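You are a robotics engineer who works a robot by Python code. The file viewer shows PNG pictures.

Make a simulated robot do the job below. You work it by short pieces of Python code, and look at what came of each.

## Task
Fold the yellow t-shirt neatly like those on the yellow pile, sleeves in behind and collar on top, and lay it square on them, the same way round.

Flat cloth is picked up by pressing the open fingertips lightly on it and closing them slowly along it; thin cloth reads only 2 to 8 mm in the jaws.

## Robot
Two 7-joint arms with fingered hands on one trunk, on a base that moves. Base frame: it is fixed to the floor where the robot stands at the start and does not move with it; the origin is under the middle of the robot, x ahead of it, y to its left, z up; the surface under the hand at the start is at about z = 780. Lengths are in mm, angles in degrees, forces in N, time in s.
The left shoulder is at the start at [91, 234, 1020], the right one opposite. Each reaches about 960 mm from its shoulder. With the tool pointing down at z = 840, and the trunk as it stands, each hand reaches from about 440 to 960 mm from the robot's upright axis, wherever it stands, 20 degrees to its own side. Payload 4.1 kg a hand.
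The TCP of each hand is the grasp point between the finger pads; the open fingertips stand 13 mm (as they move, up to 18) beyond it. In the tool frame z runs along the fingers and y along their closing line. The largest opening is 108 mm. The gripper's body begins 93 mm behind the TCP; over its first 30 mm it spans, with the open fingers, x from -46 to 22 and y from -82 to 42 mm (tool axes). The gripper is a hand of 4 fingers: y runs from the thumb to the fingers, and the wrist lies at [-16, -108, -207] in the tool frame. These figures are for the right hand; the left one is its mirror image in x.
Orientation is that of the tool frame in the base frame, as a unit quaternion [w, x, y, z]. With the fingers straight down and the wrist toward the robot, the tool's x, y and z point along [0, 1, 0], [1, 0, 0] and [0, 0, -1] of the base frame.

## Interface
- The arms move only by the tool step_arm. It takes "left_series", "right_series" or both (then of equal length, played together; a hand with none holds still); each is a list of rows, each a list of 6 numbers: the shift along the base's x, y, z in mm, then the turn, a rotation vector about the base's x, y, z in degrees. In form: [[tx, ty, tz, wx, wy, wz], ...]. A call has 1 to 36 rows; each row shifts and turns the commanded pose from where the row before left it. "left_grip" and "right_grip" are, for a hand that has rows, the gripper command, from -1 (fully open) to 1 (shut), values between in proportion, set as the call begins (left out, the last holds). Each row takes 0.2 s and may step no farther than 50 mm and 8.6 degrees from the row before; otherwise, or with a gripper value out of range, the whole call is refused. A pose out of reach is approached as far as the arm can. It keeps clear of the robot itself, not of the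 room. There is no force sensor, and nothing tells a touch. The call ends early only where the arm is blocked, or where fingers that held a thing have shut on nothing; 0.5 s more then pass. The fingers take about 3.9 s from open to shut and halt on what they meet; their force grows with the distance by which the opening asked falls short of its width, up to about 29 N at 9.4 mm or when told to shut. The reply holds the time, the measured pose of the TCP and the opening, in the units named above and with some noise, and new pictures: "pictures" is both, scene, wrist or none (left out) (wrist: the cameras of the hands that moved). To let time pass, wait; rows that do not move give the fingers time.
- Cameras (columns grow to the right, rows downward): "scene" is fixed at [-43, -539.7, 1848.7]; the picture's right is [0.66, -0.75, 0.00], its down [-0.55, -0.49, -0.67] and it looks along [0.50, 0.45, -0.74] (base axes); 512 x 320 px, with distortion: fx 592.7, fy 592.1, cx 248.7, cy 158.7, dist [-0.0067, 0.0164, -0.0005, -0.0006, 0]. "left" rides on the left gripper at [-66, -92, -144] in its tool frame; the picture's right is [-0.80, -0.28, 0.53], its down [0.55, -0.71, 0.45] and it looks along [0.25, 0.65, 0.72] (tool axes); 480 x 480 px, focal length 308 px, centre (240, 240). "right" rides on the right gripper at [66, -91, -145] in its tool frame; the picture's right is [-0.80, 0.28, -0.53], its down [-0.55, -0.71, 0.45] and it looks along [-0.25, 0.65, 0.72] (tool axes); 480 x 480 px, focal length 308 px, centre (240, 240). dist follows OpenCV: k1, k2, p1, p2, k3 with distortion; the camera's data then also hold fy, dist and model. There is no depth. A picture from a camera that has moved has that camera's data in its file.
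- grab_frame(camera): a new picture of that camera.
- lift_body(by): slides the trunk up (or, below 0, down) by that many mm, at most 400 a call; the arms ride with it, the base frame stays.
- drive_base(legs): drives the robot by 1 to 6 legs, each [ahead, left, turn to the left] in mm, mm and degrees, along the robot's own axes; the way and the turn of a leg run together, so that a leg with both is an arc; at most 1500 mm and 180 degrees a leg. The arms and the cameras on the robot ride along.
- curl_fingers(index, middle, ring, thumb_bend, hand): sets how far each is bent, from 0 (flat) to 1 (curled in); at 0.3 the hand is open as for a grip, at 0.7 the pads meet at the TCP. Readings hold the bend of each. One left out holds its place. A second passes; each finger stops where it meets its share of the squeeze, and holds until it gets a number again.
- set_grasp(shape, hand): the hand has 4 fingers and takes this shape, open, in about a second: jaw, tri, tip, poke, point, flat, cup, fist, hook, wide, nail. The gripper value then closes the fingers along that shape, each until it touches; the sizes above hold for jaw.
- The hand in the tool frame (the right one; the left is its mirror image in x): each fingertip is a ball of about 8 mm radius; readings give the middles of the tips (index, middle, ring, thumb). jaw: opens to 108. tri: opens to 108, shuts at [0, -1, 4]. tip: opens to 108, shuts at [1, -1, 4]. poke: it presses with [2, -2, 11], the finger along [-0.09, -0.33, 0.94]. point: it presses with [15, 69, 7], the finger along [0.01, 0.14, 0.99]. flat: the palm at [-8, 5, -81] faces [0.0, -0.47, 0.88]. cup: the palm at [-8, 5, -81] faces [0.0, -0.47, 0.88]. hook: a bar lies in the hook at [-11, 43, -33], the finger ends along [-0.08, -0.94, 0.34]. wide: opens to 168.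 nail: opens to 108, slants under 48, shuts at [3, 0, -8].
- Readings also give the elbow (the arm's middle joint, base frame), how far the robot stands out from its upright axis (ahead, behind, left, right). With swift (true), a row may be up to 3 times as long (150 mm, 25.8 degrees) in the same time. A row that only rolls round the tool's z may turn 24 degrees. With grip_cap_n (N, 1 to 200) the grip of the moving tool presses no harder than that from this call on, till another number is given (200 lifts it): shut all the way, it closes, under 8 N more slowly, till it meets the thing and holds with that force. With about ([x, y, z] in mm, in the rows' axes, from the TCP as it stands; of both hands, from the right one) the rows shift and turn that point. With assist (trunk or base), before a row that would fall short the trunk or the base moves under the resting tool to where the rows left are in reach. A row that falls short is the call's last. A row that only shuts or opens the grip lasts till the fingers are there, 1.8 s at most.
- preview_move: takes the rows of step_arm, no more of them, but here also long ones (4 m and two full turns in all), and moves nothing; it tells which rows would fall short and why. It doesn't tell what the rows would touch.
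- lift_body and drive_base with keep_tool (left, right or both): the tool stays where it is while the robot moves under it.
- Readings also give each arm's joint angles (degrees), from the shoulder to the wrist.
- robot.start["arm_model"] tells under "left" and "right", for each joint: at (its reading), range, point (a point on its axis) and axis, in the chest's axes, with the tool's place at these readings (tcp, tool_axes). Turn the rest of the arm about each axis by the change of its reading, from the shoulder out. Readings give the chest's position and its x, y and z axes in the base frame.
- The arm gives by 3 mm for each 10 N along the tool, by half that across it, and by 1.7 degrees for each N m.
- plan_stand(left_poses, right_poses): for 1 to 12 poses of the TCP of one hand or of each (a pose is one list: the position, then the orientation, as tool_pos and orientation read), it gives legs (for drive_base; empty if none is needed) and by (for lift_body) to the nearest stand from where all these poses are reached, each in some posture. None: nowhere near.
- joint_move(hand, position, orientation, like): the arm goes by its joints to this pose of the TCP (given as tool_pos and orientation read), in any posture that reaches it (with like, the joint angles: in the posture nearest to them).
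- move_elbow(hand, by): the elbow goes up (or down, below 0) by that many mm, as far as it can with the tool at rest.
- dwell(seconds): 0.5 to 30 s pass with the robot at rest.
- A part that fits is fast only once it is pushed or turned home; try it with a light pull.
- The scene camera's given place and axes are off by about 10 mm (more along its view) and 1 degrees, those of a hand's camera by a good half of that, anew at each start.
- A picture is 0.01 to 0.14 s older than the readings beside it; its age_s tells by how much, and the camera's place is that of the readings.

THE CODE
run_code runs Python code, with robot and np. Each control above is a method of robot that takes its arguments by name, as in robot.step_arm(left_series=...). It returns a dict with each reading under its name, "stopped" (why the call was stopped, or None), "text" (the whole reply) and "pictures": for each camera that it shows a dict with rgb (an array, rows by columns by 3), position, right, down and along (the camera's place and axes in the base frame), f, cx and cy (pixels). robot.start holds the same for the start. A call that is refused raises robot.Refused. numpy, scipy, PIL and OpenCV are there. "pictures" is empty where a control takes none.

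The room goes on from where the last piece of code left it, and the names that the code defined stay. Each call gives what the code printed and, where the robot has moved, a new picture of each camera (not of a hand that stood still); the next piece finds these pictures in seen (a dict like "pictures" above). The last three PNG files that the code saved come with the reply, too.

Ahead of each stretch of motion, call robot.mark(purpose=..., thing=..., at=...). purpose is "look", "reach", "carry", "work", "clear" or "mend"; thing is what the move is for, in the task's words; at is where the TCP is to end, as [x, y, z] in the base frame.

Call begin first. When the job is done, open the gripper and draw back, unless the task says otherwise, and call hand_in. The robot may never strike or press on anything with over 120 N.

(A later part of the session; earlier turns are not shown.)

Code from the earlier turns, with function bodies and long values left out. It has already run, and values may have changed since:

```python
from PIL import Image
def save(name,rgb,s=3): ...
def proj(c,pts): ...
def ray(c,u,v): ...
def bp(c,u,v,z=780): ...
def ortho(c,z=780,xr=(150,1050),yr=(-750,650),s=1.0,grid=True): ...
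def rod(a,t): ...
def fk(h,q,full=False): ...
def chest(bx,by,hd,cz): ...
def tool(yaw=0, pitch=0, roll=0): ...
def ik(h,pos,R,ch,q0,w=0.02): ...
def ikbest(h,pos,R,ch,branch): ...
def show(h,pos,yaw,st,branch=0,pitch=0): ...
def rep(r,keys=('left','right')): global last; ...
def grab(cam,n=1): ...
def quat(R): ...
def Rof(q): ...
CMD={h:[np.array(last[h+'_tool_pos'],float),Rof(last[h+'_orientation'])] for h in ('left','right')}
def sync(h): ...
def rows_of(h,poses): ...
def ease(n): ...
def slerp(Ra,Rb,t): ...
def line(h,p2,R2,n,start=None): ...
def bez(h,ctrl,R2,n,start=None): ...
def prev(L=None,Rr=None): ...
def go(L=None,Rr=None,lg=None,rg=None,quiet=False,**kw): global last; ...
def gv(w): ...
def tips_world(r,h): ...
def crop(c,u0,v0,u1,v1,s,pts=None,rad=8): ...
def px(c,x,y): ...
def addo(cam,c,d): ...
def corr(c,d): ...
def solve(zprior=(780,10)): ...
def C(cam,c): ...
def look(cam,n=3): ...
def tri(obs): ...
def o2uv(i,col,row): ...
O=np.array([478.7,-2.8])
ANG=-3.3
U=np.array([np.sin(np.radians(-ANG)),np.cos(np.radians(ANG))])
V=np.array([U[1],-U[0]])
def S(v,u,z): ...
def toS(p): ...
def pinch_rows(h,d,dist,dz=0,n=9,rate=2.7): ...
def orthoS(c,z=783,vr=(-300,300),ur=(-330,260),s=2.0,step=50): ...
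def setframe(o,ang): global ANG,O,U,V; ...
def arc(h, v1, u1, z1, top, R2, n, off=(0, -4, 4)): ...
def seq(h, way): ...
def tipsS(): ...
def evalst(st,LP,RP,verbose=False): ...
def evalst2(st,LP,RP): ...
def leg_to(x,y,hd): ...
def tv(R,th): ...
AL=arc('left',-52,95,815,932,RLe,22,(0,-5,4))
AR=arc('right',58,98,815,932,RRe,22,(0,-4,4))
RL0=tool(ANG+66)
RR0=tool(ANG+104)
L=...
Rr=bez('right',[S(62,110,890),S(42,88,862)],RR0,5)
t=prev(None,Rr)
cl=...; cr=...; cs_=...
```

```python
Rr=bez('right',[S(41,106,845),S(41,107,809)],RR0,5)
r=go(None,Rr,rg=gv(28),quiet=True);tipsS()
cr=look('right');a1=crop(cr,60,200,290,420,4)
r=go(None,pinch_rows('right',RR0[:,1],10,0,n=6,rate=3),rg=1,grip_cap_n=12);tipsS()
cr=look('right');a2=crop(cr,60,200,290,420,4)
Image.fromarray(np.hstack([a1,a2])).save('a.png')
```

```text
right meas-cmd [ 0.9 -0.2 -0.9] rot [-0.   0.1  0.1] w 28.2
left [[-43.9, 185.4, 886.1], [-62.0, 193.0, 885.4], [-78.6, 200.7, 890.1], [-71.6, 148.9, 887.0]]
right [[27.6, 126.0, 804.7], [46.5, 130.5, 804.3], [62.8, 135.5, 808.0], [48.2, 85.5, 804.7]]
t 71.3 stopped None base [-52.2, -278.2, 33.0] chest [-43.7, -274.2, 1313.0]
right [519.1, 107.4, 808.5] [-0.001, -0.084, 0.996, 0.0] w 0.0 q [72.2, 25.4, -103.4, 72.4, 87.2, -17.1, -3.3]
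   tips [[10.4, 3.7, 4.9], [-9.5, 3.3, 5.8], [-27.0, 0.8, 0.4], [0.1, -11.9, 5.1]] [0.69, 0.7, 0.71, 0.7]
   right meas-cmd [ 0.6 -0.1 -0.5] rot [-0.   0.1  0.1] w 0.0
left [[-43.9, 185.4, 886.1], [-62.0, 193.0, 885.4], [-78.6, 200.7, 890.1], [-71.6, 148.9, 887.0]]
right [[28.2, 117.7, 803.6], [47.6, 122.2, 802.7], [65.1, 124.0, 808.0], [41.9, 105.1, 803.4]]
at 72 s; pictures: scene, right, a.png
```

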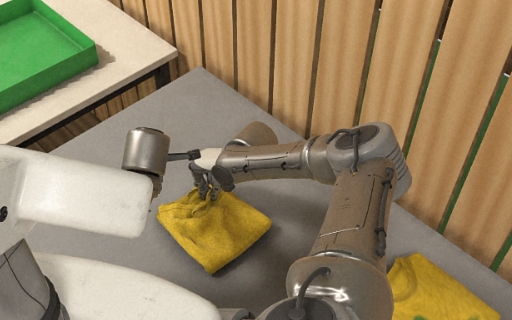

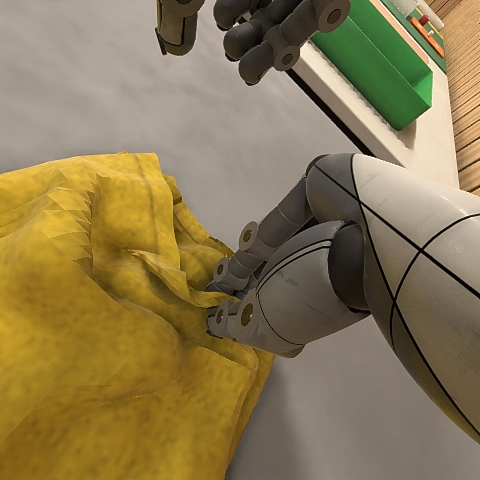

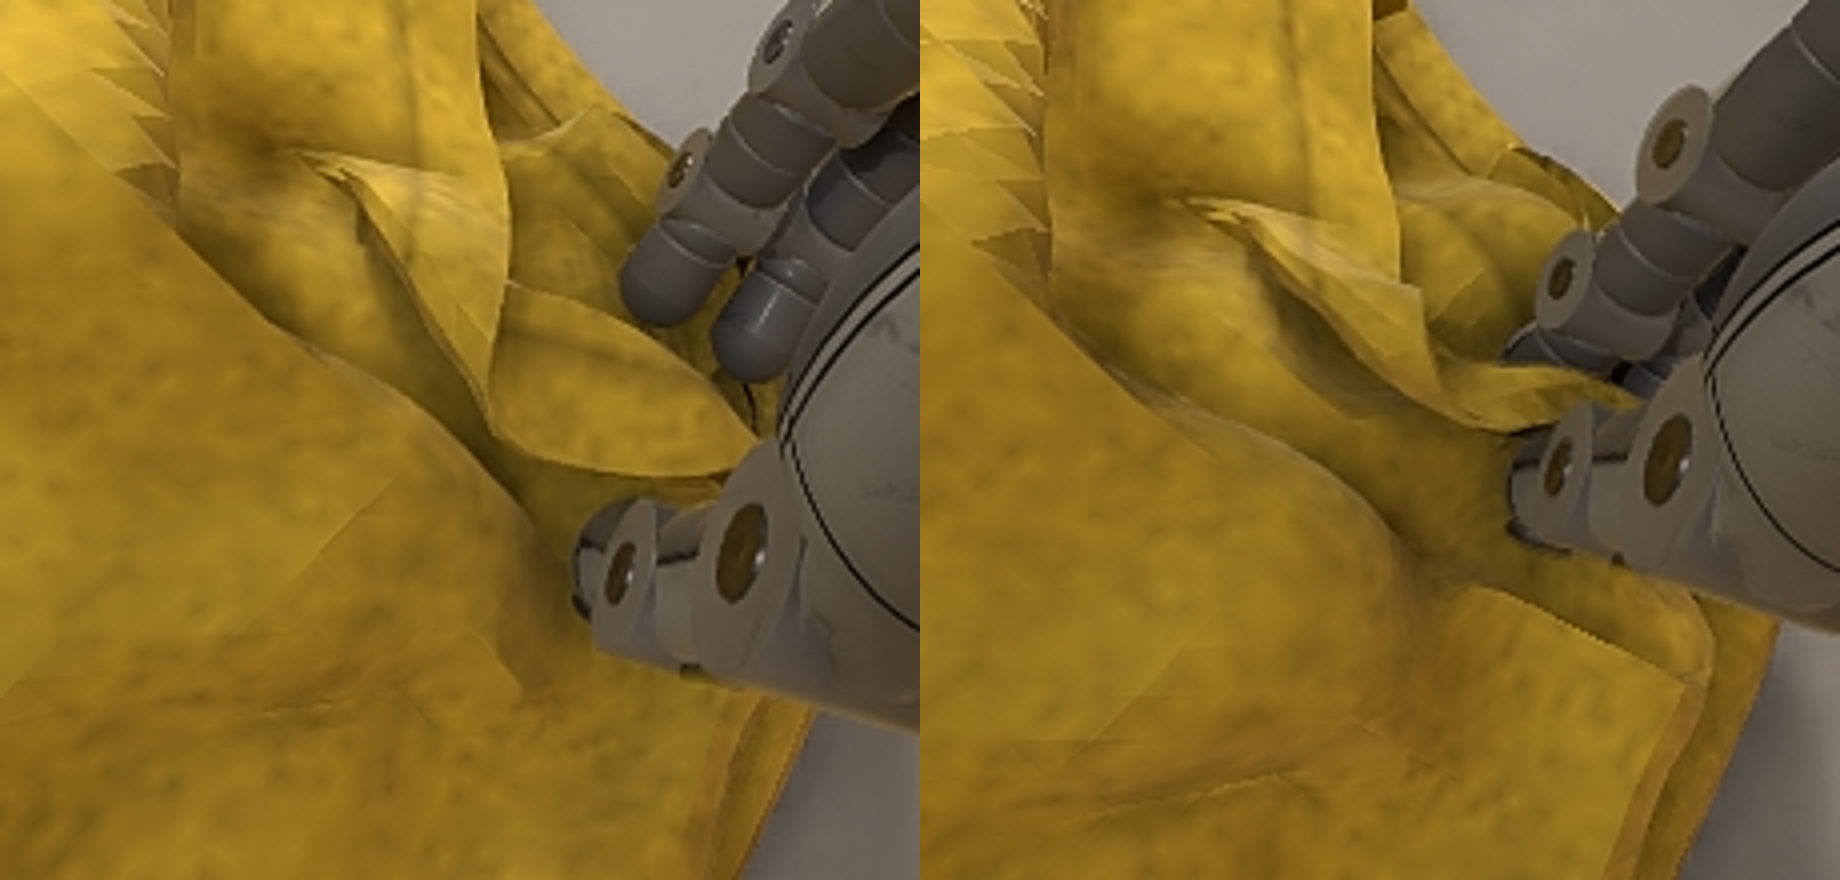

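```python
Rr=seq('right',[(S(43,128,817),tv(RR0,-5),2),(S(48,148,816),tv(RR0,-14),3),(S(51,158,809),tv(RR0,-18),2)])
t=prev(None,Rr)
if 'every row' in t:
    robot.mark(purpose='mend',thing='curled hem of the yellow t-shirt',at=[float(a) for a in Rr[-1][0]])
    r=go(None,Rr)
    cs_=look('scene');cl=look('left');cr=look('right')
    save('a.png',cs_['rgb'][150:300,130:330],6)
    Image.fromarray(np.hstack([orthoS(c,z=800,vr=(-130,140),ur=(-90,220),s=2) for c in (cs_,cl,cr)])).save('b.png')
```

```text
right_series 7 max step 7.3 3.0
right hand would fall short: row 7 (row 7: the arm is stretched; short by 6.0 mm and 1.0 degrees; the last pose is in reach with the trunk moved by -50.0 mm; with assist the robot looks for a place from which the rows are in reach)
right fingertips at the last pose, as now bent (base frame): [[525.0, 148.0, 805.0], [543.0, 151.0, 801.0], [561.0, 151.0, 806.0], [537.0, 136.0, 808.0]]
at 72 s; pictures: scene
```

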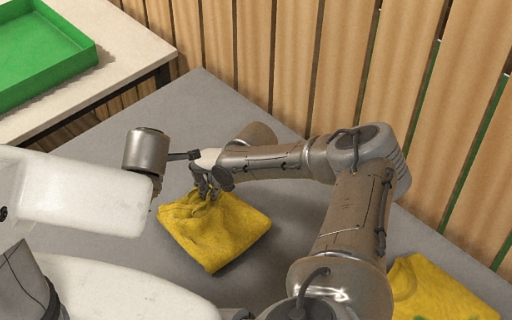

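```python
Rr=seq('right',[(S(43,128,817),tv(RR0,-3),2),(S(48,148,816),tv(RR0,-8),3),(S(51,157,809),tv(RR0,-9),2)])
t=prev(None,Rr)
if 'every row' in t:
    robot.mark(purpose='mend',thing='curled hem of the yellow t-shirt',at=[float(a) for a in Rr[-1][0]])
    r=go(None,Rr)
    cs_=look('scene');cl=look('left');cr=look('right')
    save('a.png',cs_['rgb'][150:300,130:330],6)
    Image.fromarray(np.hstack([orthoS(c,z=800,vr=(-130,140),ur=(-90,220),s=2) for c in (cs_,cl,cr)])).save('b.png')
```

```text
right_series 7 max step 7.3 1.7
every row is in reach
right fingertips at the last pose, as now bent (base frame): [[525.0, 147.0, 805.0], [543.0, 151.0, 802.0], [561.0, 151.0, 807.0], [536.0, 135.0, 806.0]]
t 74.4 stopped None base [-52.2, -278.2, 33.1] chest [-43.8, -273.9, 1313.0]
right [534.5, 146.5, 809.1] [-0.014, -0.082, 0.994, -0.077] w 0.0 q [71.8, 11.9, -92.0, 46.7, 103.3, -37.8, -25.3]
   tips [[9.6, 2.9, 4.8], [-9.5, 3.3, 5.8], [-27.0, 0.1, -0.2], [-0.1, -10.6, 3.7]] [0.7, 0.7, 0.72, 0.7]
   right meas-cmd [ 0.5 -0.2  0.1] rot [ 0.   0.2 -0.1] w 0.0
at 74 s; pictures: scene, right, a.png, b.png
```

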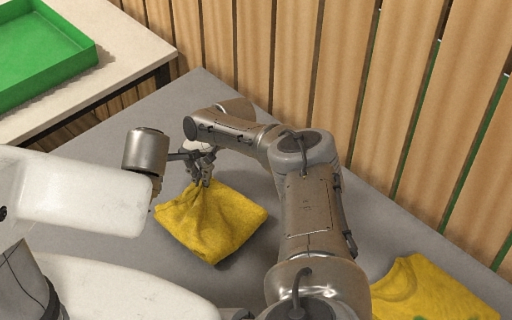

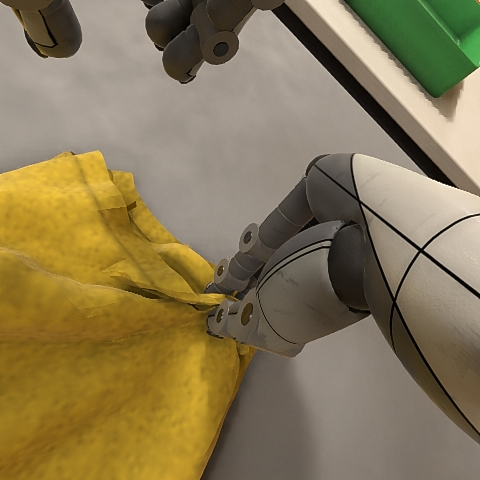

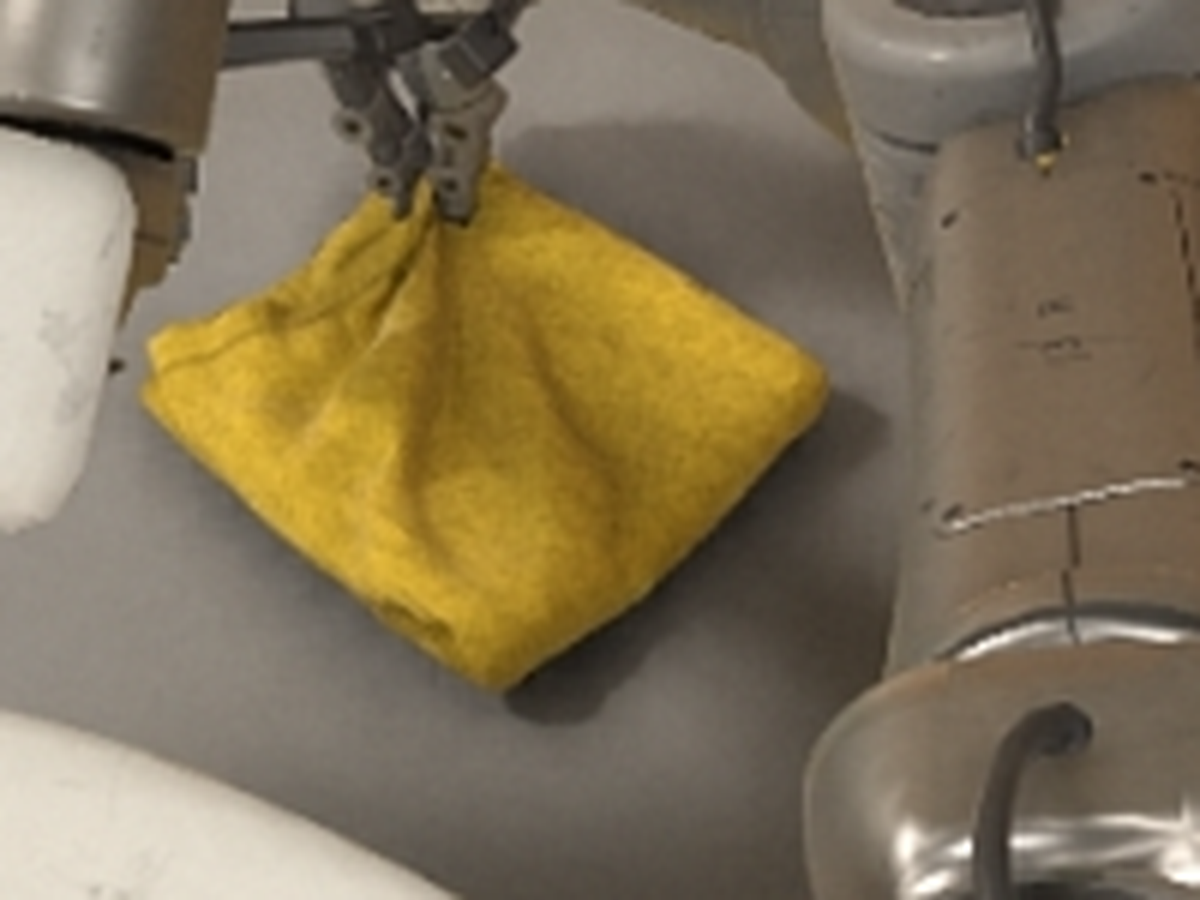

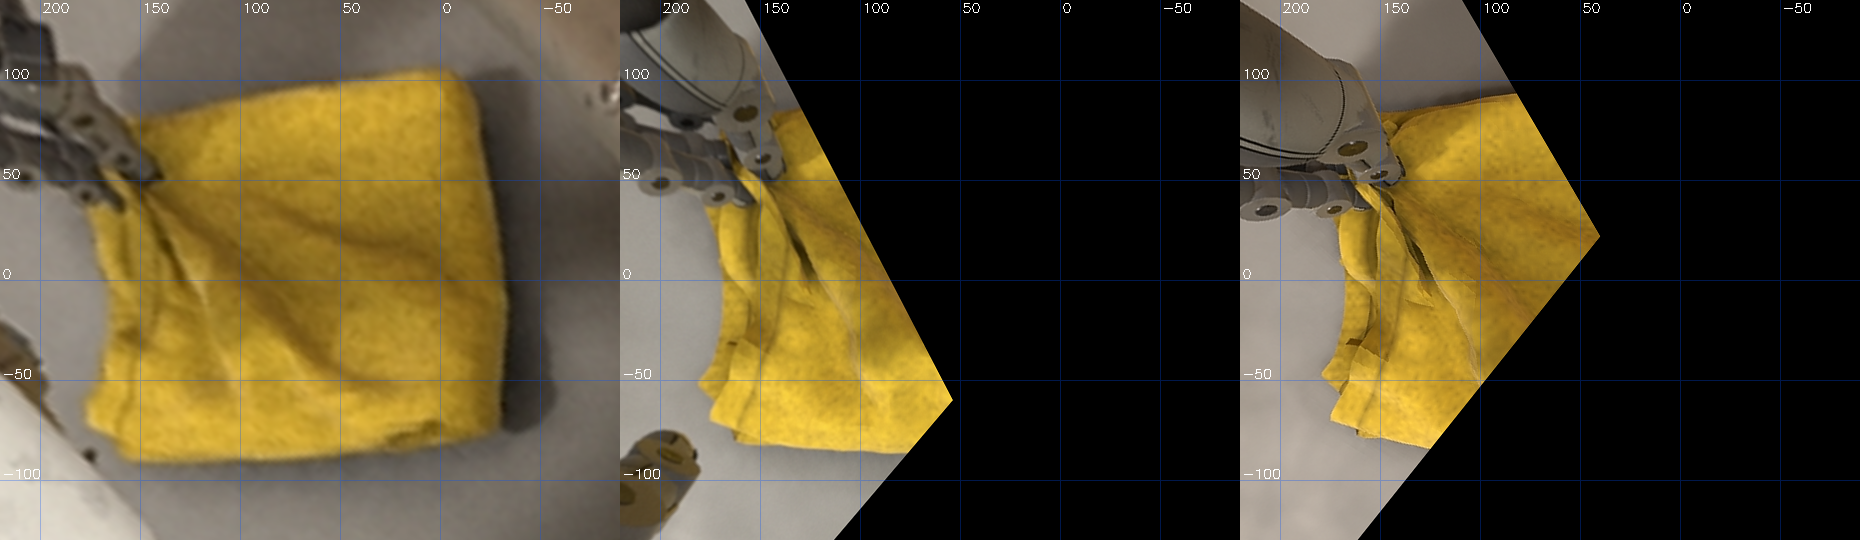

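```python
Rr=seq('right',[(S(51,168,811),tv(RR0,-3),4),(S(52,192,810),tv(RR0,3),3),(S(53,198,832),RR0,2),(S(58,150,880),RR0,4)])
t=prev(None,Rr)
if 'every row' in t:
    robot.mark(purpose='clear',thing='hem of the yellow t-shirt',at=[float(a) for a in Rr[-1][0]])
    r=go(None,Rr,rg=gv(30))
    cs_=look('scene');cl=look('left');cr=look('right')
    save('a.png',cs_['rgb'][150:300,130:330],6)
    Image.fromarray(np.hstack([orthoS(c,z=790,vr=(-120,130),ur=(-60,210),s=2.3,step=25) for c in (cs_,cl,cr)])).save('b.png')
```

```text
right_series 13 max step 17.0 2.0
every row is in reach
right fingertips at the last pose, as now bent (base frame): [[532.0, 140.0, 875.0], [549.0, 144.0, 874.0], [568.0, 143.0, 880.0], [543.0, 128.0, 876.0]]
t 77.6 stopped None base [-52.2, -278.2, 33.0] chest [-43.5, -273.8, 1313.5]
right [541.5, 138.2, 880.1] [-0.001, -0.085, 0.996, 0.003] w 30.6 q [78.0, 26.0, -98.8, 70.8, 98.6, -23.9, -11.9]
   tips [[8.7, 23.2, 3.8], [-9.8, 22.4, 4.1], [-27.0, 22.9, -0.7], [-1.2, -23.3, 2.9]] [0.59, 0.59, 0.59, 0.59]
   right meas-cmd [ 1.  -1.   0.1] rot [0.3 0.1 0.2] w 30.6
at 78 s; pictures: scene, right, a.png, b.png
```

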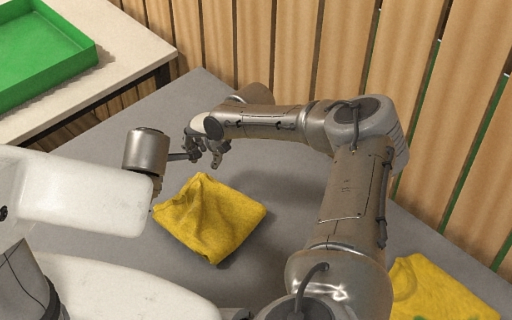

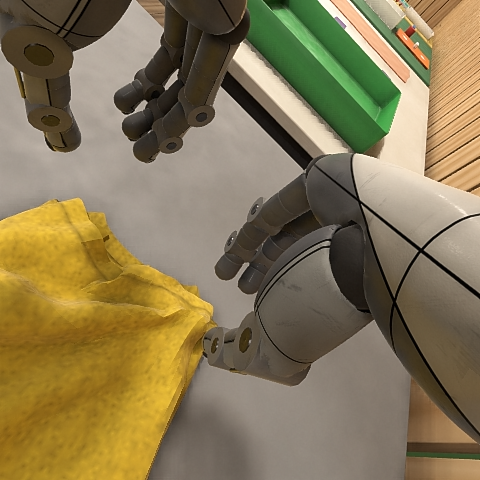

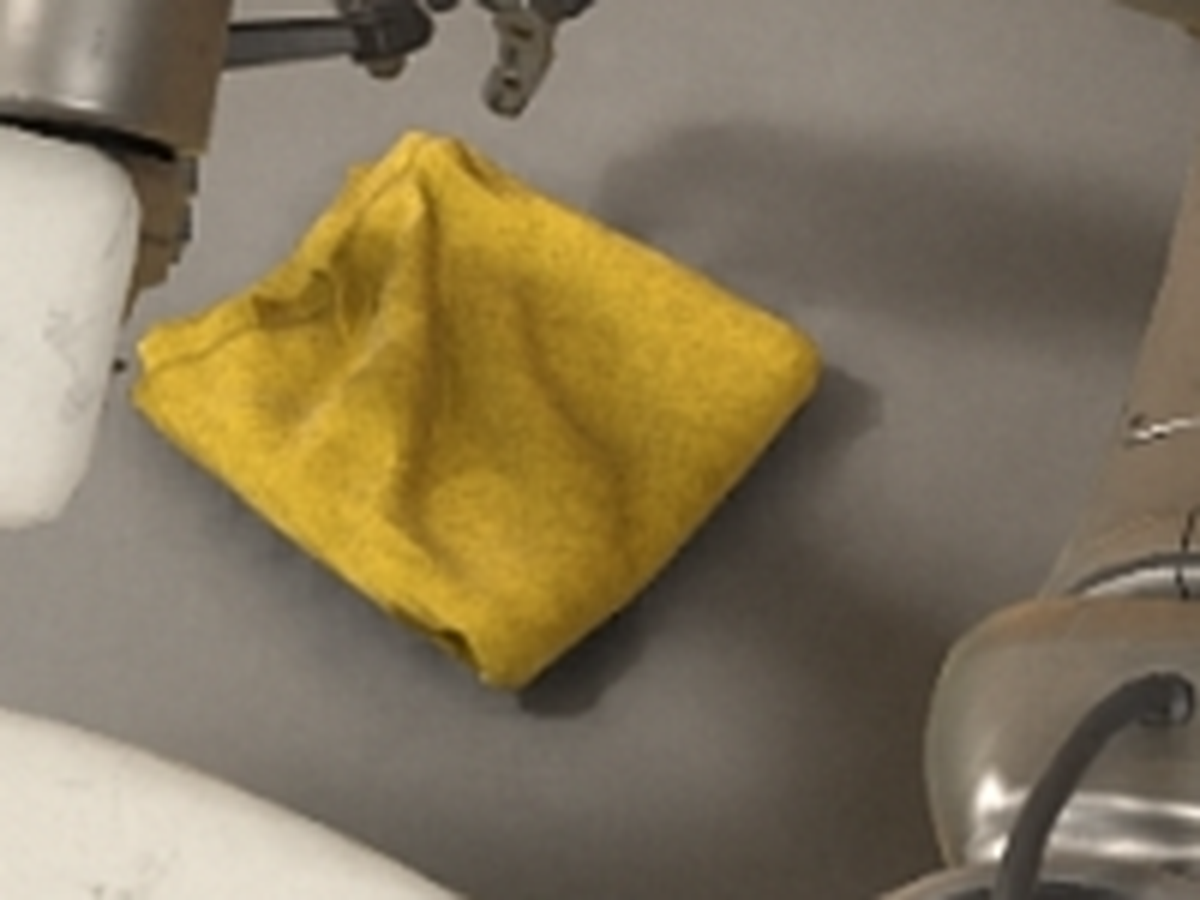

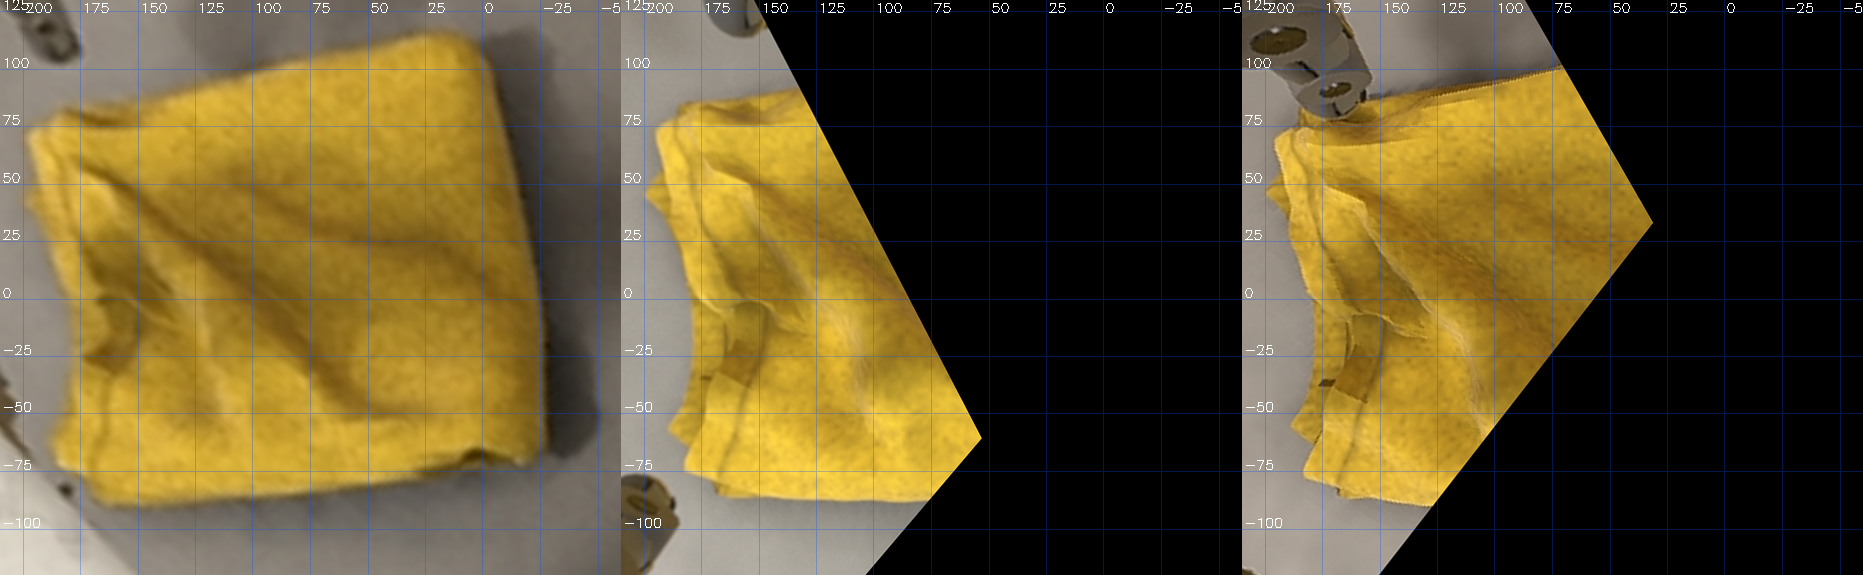

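```python
def so(c,v,u,z=790): return proj(c,S(v,u,z))
def col2u(col,i): return 210-(col-621*i)/2.3
def row2v(row): return 130-row/2.3
cams3=[cs_,cl,cr]
F={'collar_near':{1:(668,428),2:(1291,425)},'collar_far':{1:(645,194),2:(1266,191)},'hem_near':{1:(684,470),2:(1303,471)},'hem_far':{1:(656,130),2:(1275,136)},'sh_near':{1:(718,494),2:(1339,495)}}
FP={}
for k,d in F.items():
    p,e=tri([(cams3[i],so(cams3[i],row2v(rr),col2u(cc,i))) for i,(cc,rr) in d.items()]);FP[k]=p;print(k,p.round(1),toS(p),e)
O_old,ANG_old=O.copy(),ANG
mid=(FP['collar_near']+FP['collar_far'])/2
setframe(mid,ANG+7.0);print(O,ANG)
for k,p in FP.items(): print(k,toS(p))
Image.fromarray(np.hstack([orthoS(c,z=792,vr=(-120,120),ur=(-250,30),s=2.2,step=25) for c in (cs_,cl,cr)])).save('b.png')
```

```text
collar_near [429.6 190.1 784.6] [-56.5 192.1] [array([0.1, 0.2]), array([ 0.2, -0.1])]
collar_far [534.  192.2 785.4] [ 47.4 202.3] [array([-0.2, -0.1]), array([-0.2,  0.1])]
hem_near [411.3 181.3 792.1] [-74.  181.9] [array([-0.2, -0.3]), array([-0.4,  0.1])]
hem_far [554.4 178.  799.5] [ 68.9 189.7] [array([-0. ,  0.1]), array([ 0., -0.])]
sh_near [399.7 167.3 791.5] [-84.6 167.2] [array([0. , 0.1]), array([ 0.1, -0. ])]
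[481.77527656 191.12591615] 2.55
collar_near [-52.2   1.3]
collar_far [52.2 -1.3]
hem_near [-70.8  -6.7]
hem_far [ 72.  -16.4]
sh_near [-83.1 -20.1]
at 78 s; pictures: b.png
```

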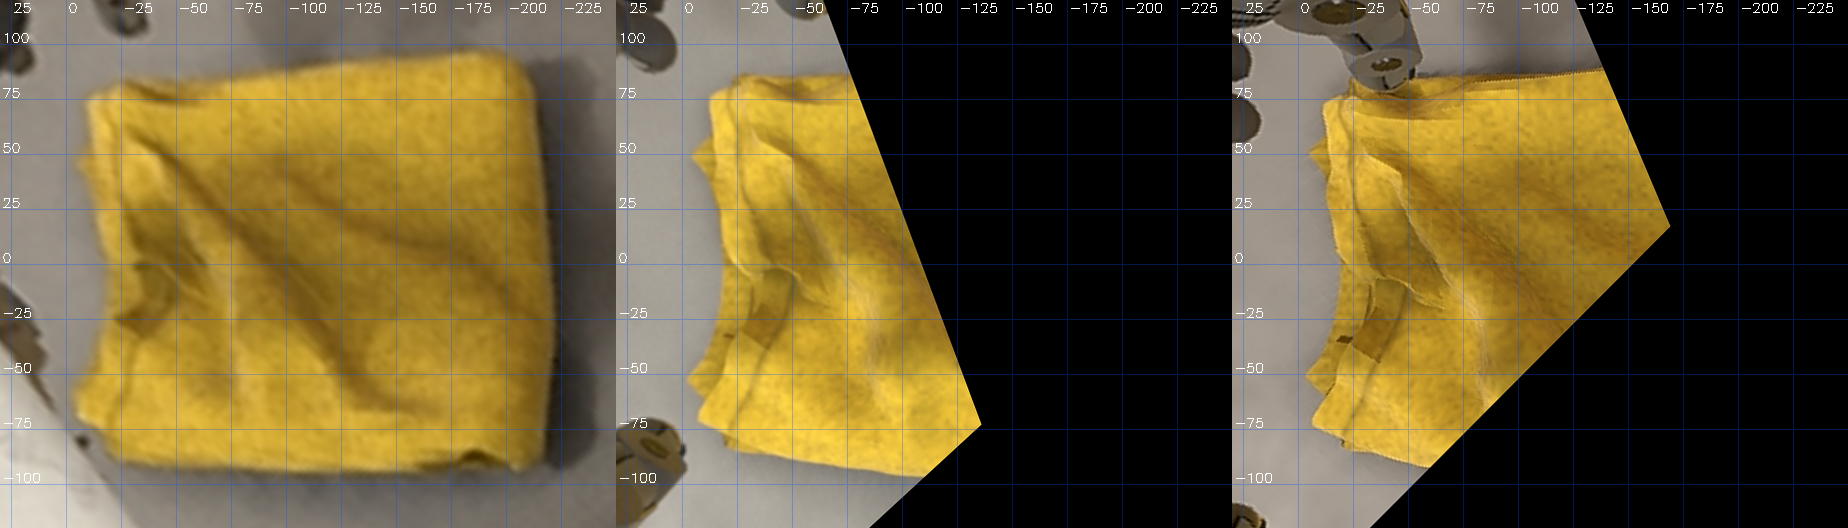

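```python
PO=np.array([600.4,-299.6]);PA=-4.0
PU=np.array([np.sin(np.radians(-PA)),np.cos(np.radians(PA))]);PV=np.array([PU[1],-PU[0]])
def SP(v,u,z): return np.r_[PO+v*PV+u*PU,z]
def toP(p): d=np.array(p[:2])-PO;return np.round([d@PV,d@PU],1)
def tp(R,th): return rod([PV[0],PV[1],0],np.radians(th))@R
def final_poses(tl,tr,tilt):
    A=[(-215,1040,0),(-170,990,0.3),(-100,940,0.7),(-50,856,1),(0,858,0.3),(25,900,0)]
    return [(SP(66,u,z),tp(tool(PA-90-tl),-tilt*k)) for u,z,k in A],[(SP(-66,u,z),tp(tool(PA-90+tr),-tilt*k)) for u,z,k in A]
res=[]
for (tl,tr,tilt) in [(12,26,25)]:
  LP4,RP4=final_poses(tl,tr,tilt)
  for x in (-50,-100,-150):
    for y in (-120,-200,-280):
      for hd in (-22,-30,-38):
        st=(x,y,hd,1314);res.append((evalst2(st,LP4,RP4),st,(tl,tr,tilt)))
for r_ in sorted(res,key=lambda a:-a[0][0])[:6]: print(r_)
```

```text
((7, ['l 36(j2)', 'l 47(j2)', 'l 52(j2)', 'l 41(j2)', 'l 50(j6)', 'l 50(j6)', 'r 21(j6)', 'r 23(j6)', 'r 18(j6)', 'r 7(j6)', 'r 16(j2)', 'r 20(j2)']), (-50, -200, -22, 1314), (12, 26, 25))
((4, ['l 26(j4)', 'l 43(j2)', 'l 53(j2)', 'l 44(j2)', 'l 53(j6)', 'l 52(j6)', 'r 4(j6)', 'r 7(j6)', 'r 7(j6)', 'r 9(j6)', 'r 12(j6)', 'r 18(j6)']), (-50, -120, -30, 1314), (12, 26, 25))
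((-8, ['l 46(j6)', 'l 56(j6)', 'l 61(j6)', 'l 55(j6)', 'l 56(j6)', 'l 54(j6)', 'r 9(j6)', 'r 17(j6)', 'r 18(j6)', 'r -8(j2)', 'r 5(j2)', 'r 10(j2)']), (-50, -120, -38, 1314), (12, 26, 25))
((-10, ['l 49(j6)', 'l 54(j6)', 'l 56(j6)', 'l 51(j6)', 'l 52(j6)', 'l 52(j6)', 'r 25(j6)', 'r 24(j6)', 'r 17(j6)', 'r -10(j2)', 'r 5(j2)', 'r 9(j2)']), (-50, -200, -30, 1314), (12, 26, 25))
((-16, ['l -16(j4)', 'l -6(j4)', 'l 8(j4)', 'l -4(j4)', 'l 27(j4)', 'l 40(j6)', 'r 14(j6)', 'r 24(j6)', 'r 18(j6)', 'r -1(j2)', 'r 9(j2)', 'r 15(j2)']), (-100, -200, -22, 1314), (12, 26, 25))
((-22, ['l 45(j6)', 'l 51(j6)', 'l 51(j6)', 'l 44(j6)', 'l 47(j6)', 'l 48(j6)', 'r 23(j7)', 'r 19(j7)', 'r 16(j2)', 'r -22(j2)', 'r 3(j2)', 'r 7(j2)']), (-50, -280, -22, 1314), (12, 26, 25))
at 78 s; pictures: none, as the robot has not moved
```

```python
RLg=tool(ANG+72,-1.5);RRg=tool(ANG+106,-0.5)
L=bez('left',[S(-69,-44,860),S(-69,-44,815)],RLg,5);L+=line('left',S(-69,-44,795.3),RLg,3,start=L[-1])
Rr=bez('right',[S(68,-45,860),S(68,-45,815)],RRg,5);Rr+=line('right',S(68,-45,795.3),RRg,3,start=Rr[-1])
t=prev(L,Rr)
if 'every row' in t:
    robot.mark(purpose='reach',thing='shoulder corners of the folded yellow t-shirt',at=[float(a) for a in L[-1][0]])
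    r=go(L,Rr,lg=gv(43),rg=gv(43));tipsS()
    cs_=look('scene');cl=look('left');cr=look('right')
    Image.fromarray(np.hstack([crop(cl,190,90,420,400,4),crop(cr,40,90,270,400,4)])).save('a.png')
```

```text
left_series 8 max step 20.0 3.2
right_series 8 max step 16.8 2.2
every row is in reach
left fingertips at the last pose, as now bent (base frame): [[430.0, 162.0, 791.0], [411.0, 167.0, 790.0], [394.0, 172.0, 795.0], [408.0, 121.0, 793.0]]
right fingertips at the last pose, as now bent (base frame): [[536.0, 168.0, 791.0], [554.0, 174.0, 791.0], [571.0, 179.0, 795.0], [561.0, 126.0, 792.0]]
t 79.7 stopped None base [-52.2, -278.2, 33.0] chest [-45.2, -275.0, 1314.2]
left [415.5, 142.7, 797.9] [-0.002, 0.135, 0.991, -0.013] w 41.1 q [49.8, 26.0, -83.4, 89.5, 23.3, -91.2, 123.9]
   tips [[-8.5, 29.1, 4.5], [10.2, 28.7, 3.6], [27.8, 29.0, 0.3], [2.0, -29.6, 3.1]] [0.54, 0.54, 0.54, 0.55]
right [553.3, 149.6, 796.8] [0.001, -0.159, 0.987, -0.002] w 42.2 q [66.9, 7.1, -75.2, 30.0, 109.5, -43.6, -58.4]
   tips [[9.1, 29.7, 4.9], [-9.9, 28.7, 3.5], [-26.2, 30.2, 0.5], [-2.1, -30.8, 3.2]] [0.54, 0.54, 0.54, 0.55]
   left meas-cmd [ 0.7 -1.4  2.6] rot [ 0.   0.  -0.1] w 41.1
   right meas-cmd [1.6 0.4 1.5] rot [ 0.3  0.  -0.2] w 42.2
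left [[-51.3, -20.5, 792.6], [-69.2, -15.1, 793.6], [-85.8, -9.3, 796.9], [-79.5, -73.0, 795.6]]
right [[52.8, -18.6, 791.8], [71.4, -14.4, 793.2], [86.6, -8.5, 796.2], [80.0, -73.8, 793.7]]
at 80 s; pictures: scene, right, left, a.png
```

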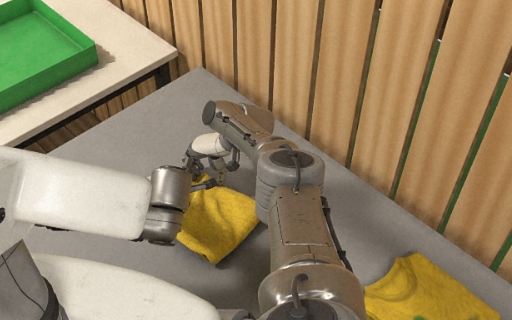

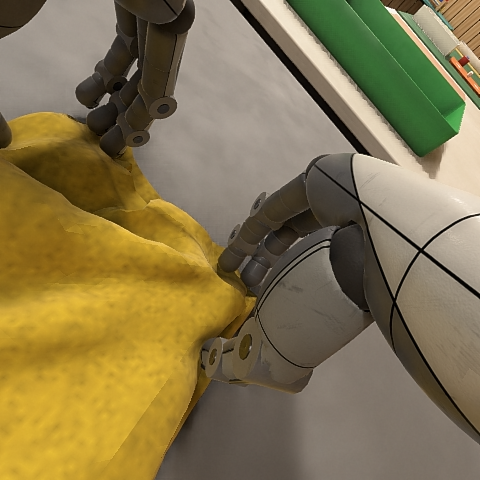

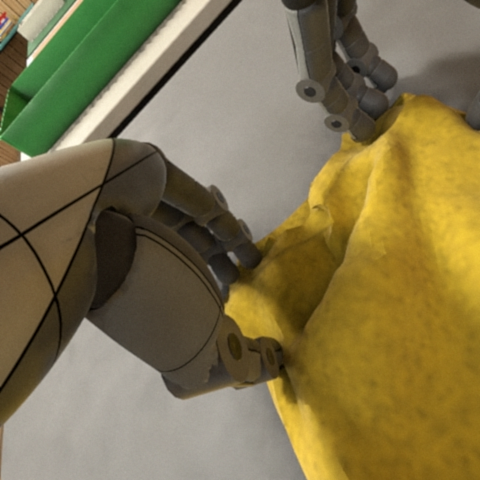

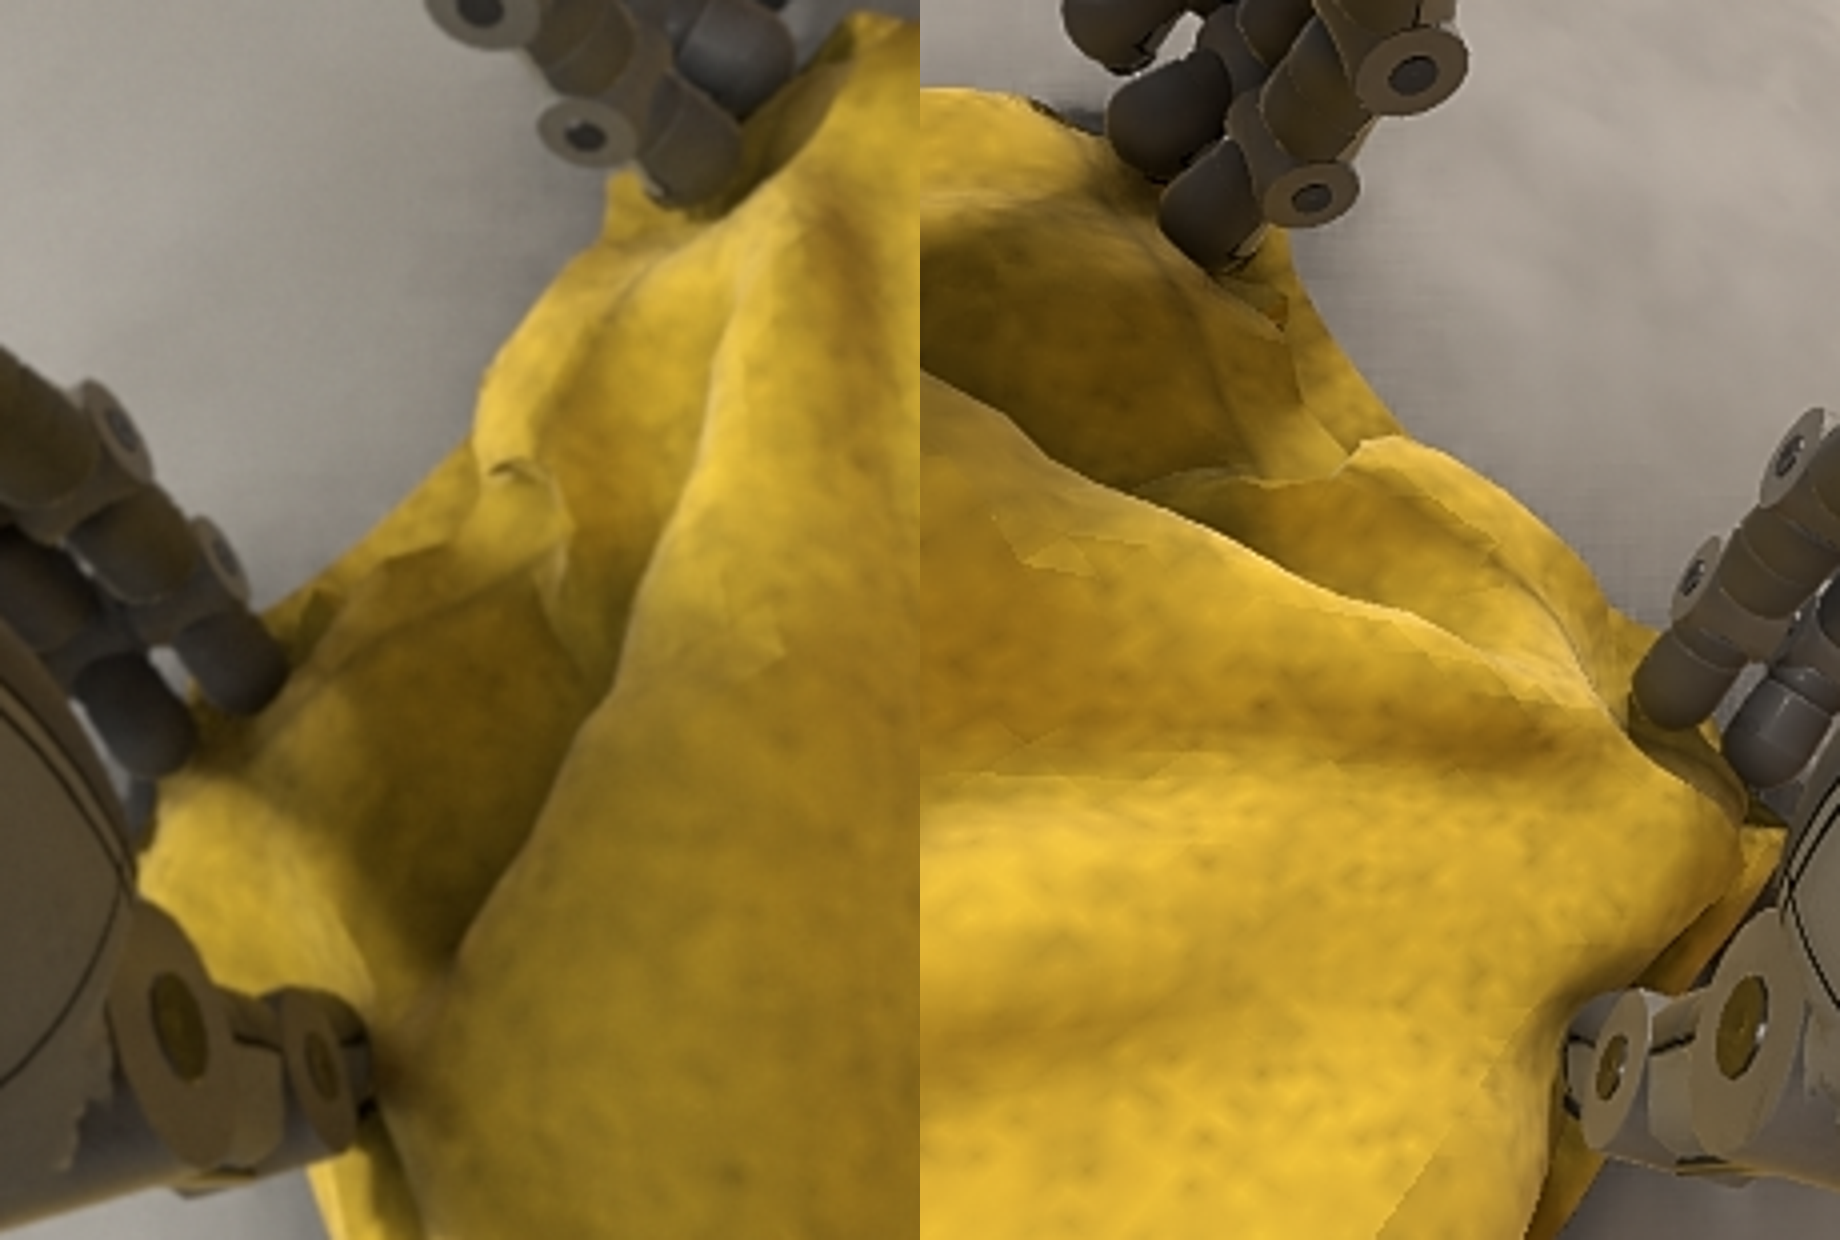

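```python
def nrm(a): return a/np.linalg.norm(a)
r=go(pinch_rows('left',nrm(5*V-16*U),16.5,-0.3,n=9,rate=2.8),pinch_rows('right',nrm(-5*V-16*U),16.5,-1.0,n=9,rate=2.8),lg=1,rg=1,grip_cap_n=20);tipsS()
cs_=look('scene');cl=look('left');cr=look('right')
Image.fromarray(np.hstack([crop(cl,190,90,420,400,4),crop(cr,40,90,270,400,4)])).save('a.png')
```

```text
t 82.0 stopped None base [-52.2, -278.2, 33.0] chest [-45.5, -275.4, 1314.1]
left [421.9, 127.2, 798.6] [-0.002, 0.135, 0.991, -0.014] w 0.0 q [50.0, 24.0, -83.3, 88.6, 23.3, -92.3, 124.2]
   tips [[-9.0, 7.7, 6.1], [10.1, 6.8, 5.3], [27.7, 1.2, -0.2], [0.0, -13.6, 3.5]] [0.68, 0.69, 0.71, 0.68]
right [548.0, 133.4, 797.7] [0.001, -0.158, 0.987, -0.002] w 0.0 q [67.0, 14.7, -83.7, 45.0, 110.7, -37.1, -49.6]
   tips [[9.3, 6.9, 4.4], [-8.6, 6.7, 5.1], [-26.8, -0.1, 1.2], [0.7, -16.3, 5.1]] [0.68, 0.7, 0.72, 0.68]
   left meas-cmd [ 1.5 -1.4  3.6] rot [-0.1  0.  -0.1] w 0.0
   right meas-cmd [0.5 0.2 3.4] rot [ 0.3  0.  -0.4] w 0.0
left [[-51.8, -56.8, 792.3], [-70.2, -51.7, 793.1], [-88.6, -51.5, 798.8], [-66.9, -74.2, 795.5]]
right [[52.8, -56.5, 793.3], [70.1, -51.9, 792.6], [89.4, -53.5, 796.5], [67.3, -76.5, 792.7]]
at 83 s; pictures: scene, right, left, a.png
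```

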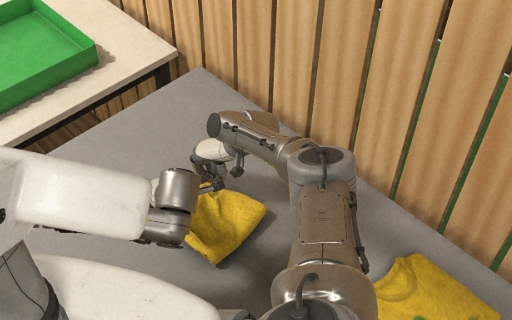

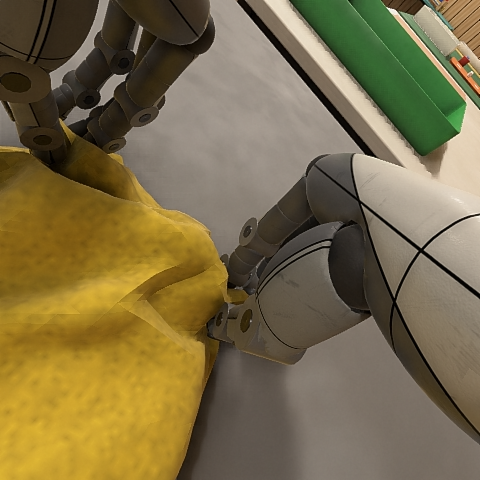

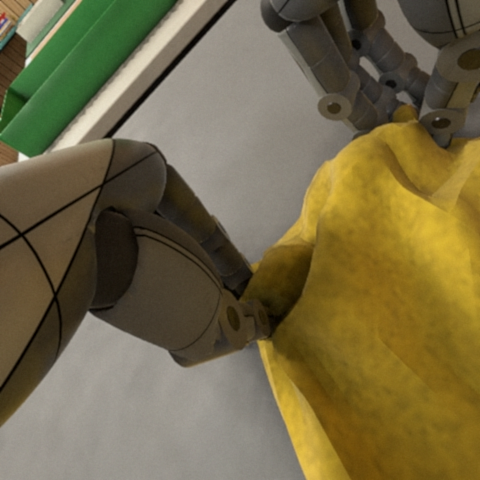

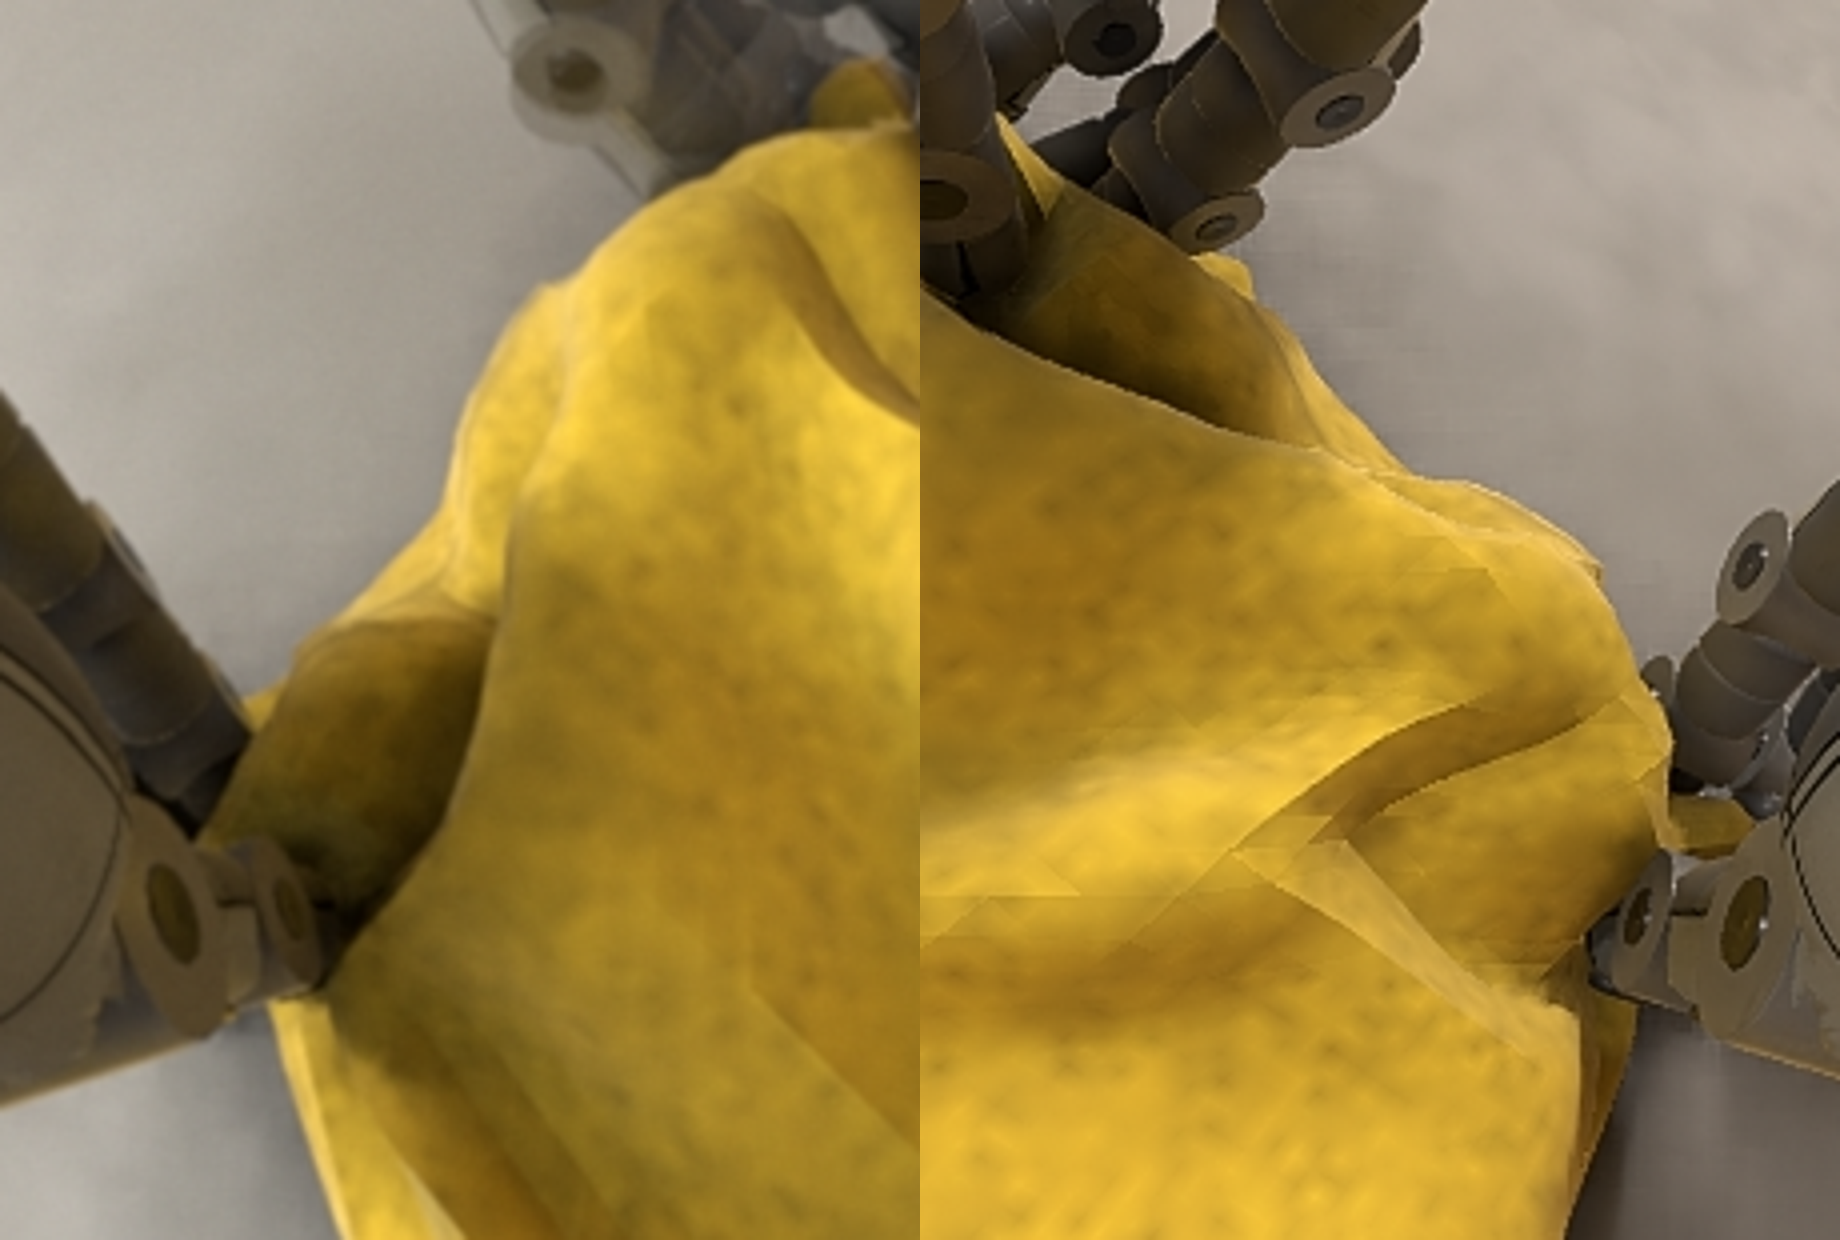

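```python
print(toS(CMD['left'][0]),toS(CMD['right'][0]))
def pair(M,phi,s=63.5,tl=18,tr=16,tilt=0):
    # phi: heading of the hands (thumb to fingers); tilt>0: fingertips swing ahead
    d=np.array([np.cos(np.radians(phi)),np.sin(np.radians(phi)),0]);l=np.array([-d[1],d[0],0]);M=np.asarray(M,float)
    T=rod(l,np.radians(-tilt))
    return (M+s*l,T@tool(phi-tl)),(M-s*l,T@tool(phi+tr))
def pairs(lst):
    a=[pair(*p[:2],**(p[2] if len(p)>2 else {})) for p in lst];return [x[0] for x in a],[x[1] for x in a]
ph0=ANG+90
L,Rr=pairs([(S(0,-60,803),ph0),(S(0,-62,818),ph0),(S(0,-66,838),ph0),(S(0,-72,858),ph0),(S(0,-79,876),ph0)])
t=prev(L,Rr)
if 'every row' in t:
    robot.mark(purpose='carry',thing='folded yellow t-shirt',at=[float(a) for a in SP(63,-50,856)])
    r=go(L,Rr);tipsS()
    cs_=look('scene');cl=look('left');cr=look('right')
    save('a.png',cs_['rgb'][130:290,130:330],6)
```

```text
[-64.1 -59.7] [ 63.1 -60.7]
left_series 5 max step 20.9 1.5
right_series 5 max step 20.9 0.5
every row is in reach
left fingertips at the last pose, as now bent (base frame): [[426.0, 116.0, 871.0], [415.0, 117.0, 871.0], [396.0, 117.0, 876.0], [419.0, 97.0, 872.0]]
right fingertips at the last pose, as now bent (base frame): [[539.0, 115.0, 872.0], [558.0, 123.0, 870.0], [575.0, 123.0, 875.0], [554.0, 102.0, 872.0]]
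t 85.7 stopped None base [-52.2, -278.2, 33.0] chest [-43.3, -274.3, 1314.0]
left [423.3, 108.4, 876.2] [-0.003, 0.136, 0.991, -0.001] w 0.0 q [54.2, 25.5, -80.1, 99.6, 26.9, -103.8, 125.0]
   tips [[-2.3, 8.9, 4.3], [8.5, 6.6, 4.5], [27.7, 1.2, -0.2], [0.4, -11.8, 3.9]] [0.67, 0.7, 0.71, 0.68]
right [549.6, 114.5, 876.0] [-0.002, -0.162, 0.987, 0.001] w 0.0 q [74.2, 27.6, -90.5, 67.9, 108.1, -32.9, -34.3]
   tips [[10.7, 3.7, 4.2], [-10.9, 5.4, 6.0], [-26.8, -0.1, 1.2], [-0.3, -12.9, 4.1]] [0.7, 0.7, 0.72, 0.69]
   left meas-cmd [ 1.4 -1.   0.2] rot [-0.1  0.4 -0.2] w 0.0
   right meas-cmd [ 0.9 -0.5  0. ] rot [0.1 0.2 0.1] w 0.0
left [[-57.2, -72.3, 871.9], [-68.1, -71.1, 871.7], [-88.0, -70.3, 876.6], [-66.2, -91.1, 872.3]]
right [[53.0, -79.0, 871.8], [73.3, -71.3, 870.0], [90.1, -72.2, 874.7], [68.2, -91.9, 871.9]]
at 86 s; pictures: scene, right, left, a.png
```

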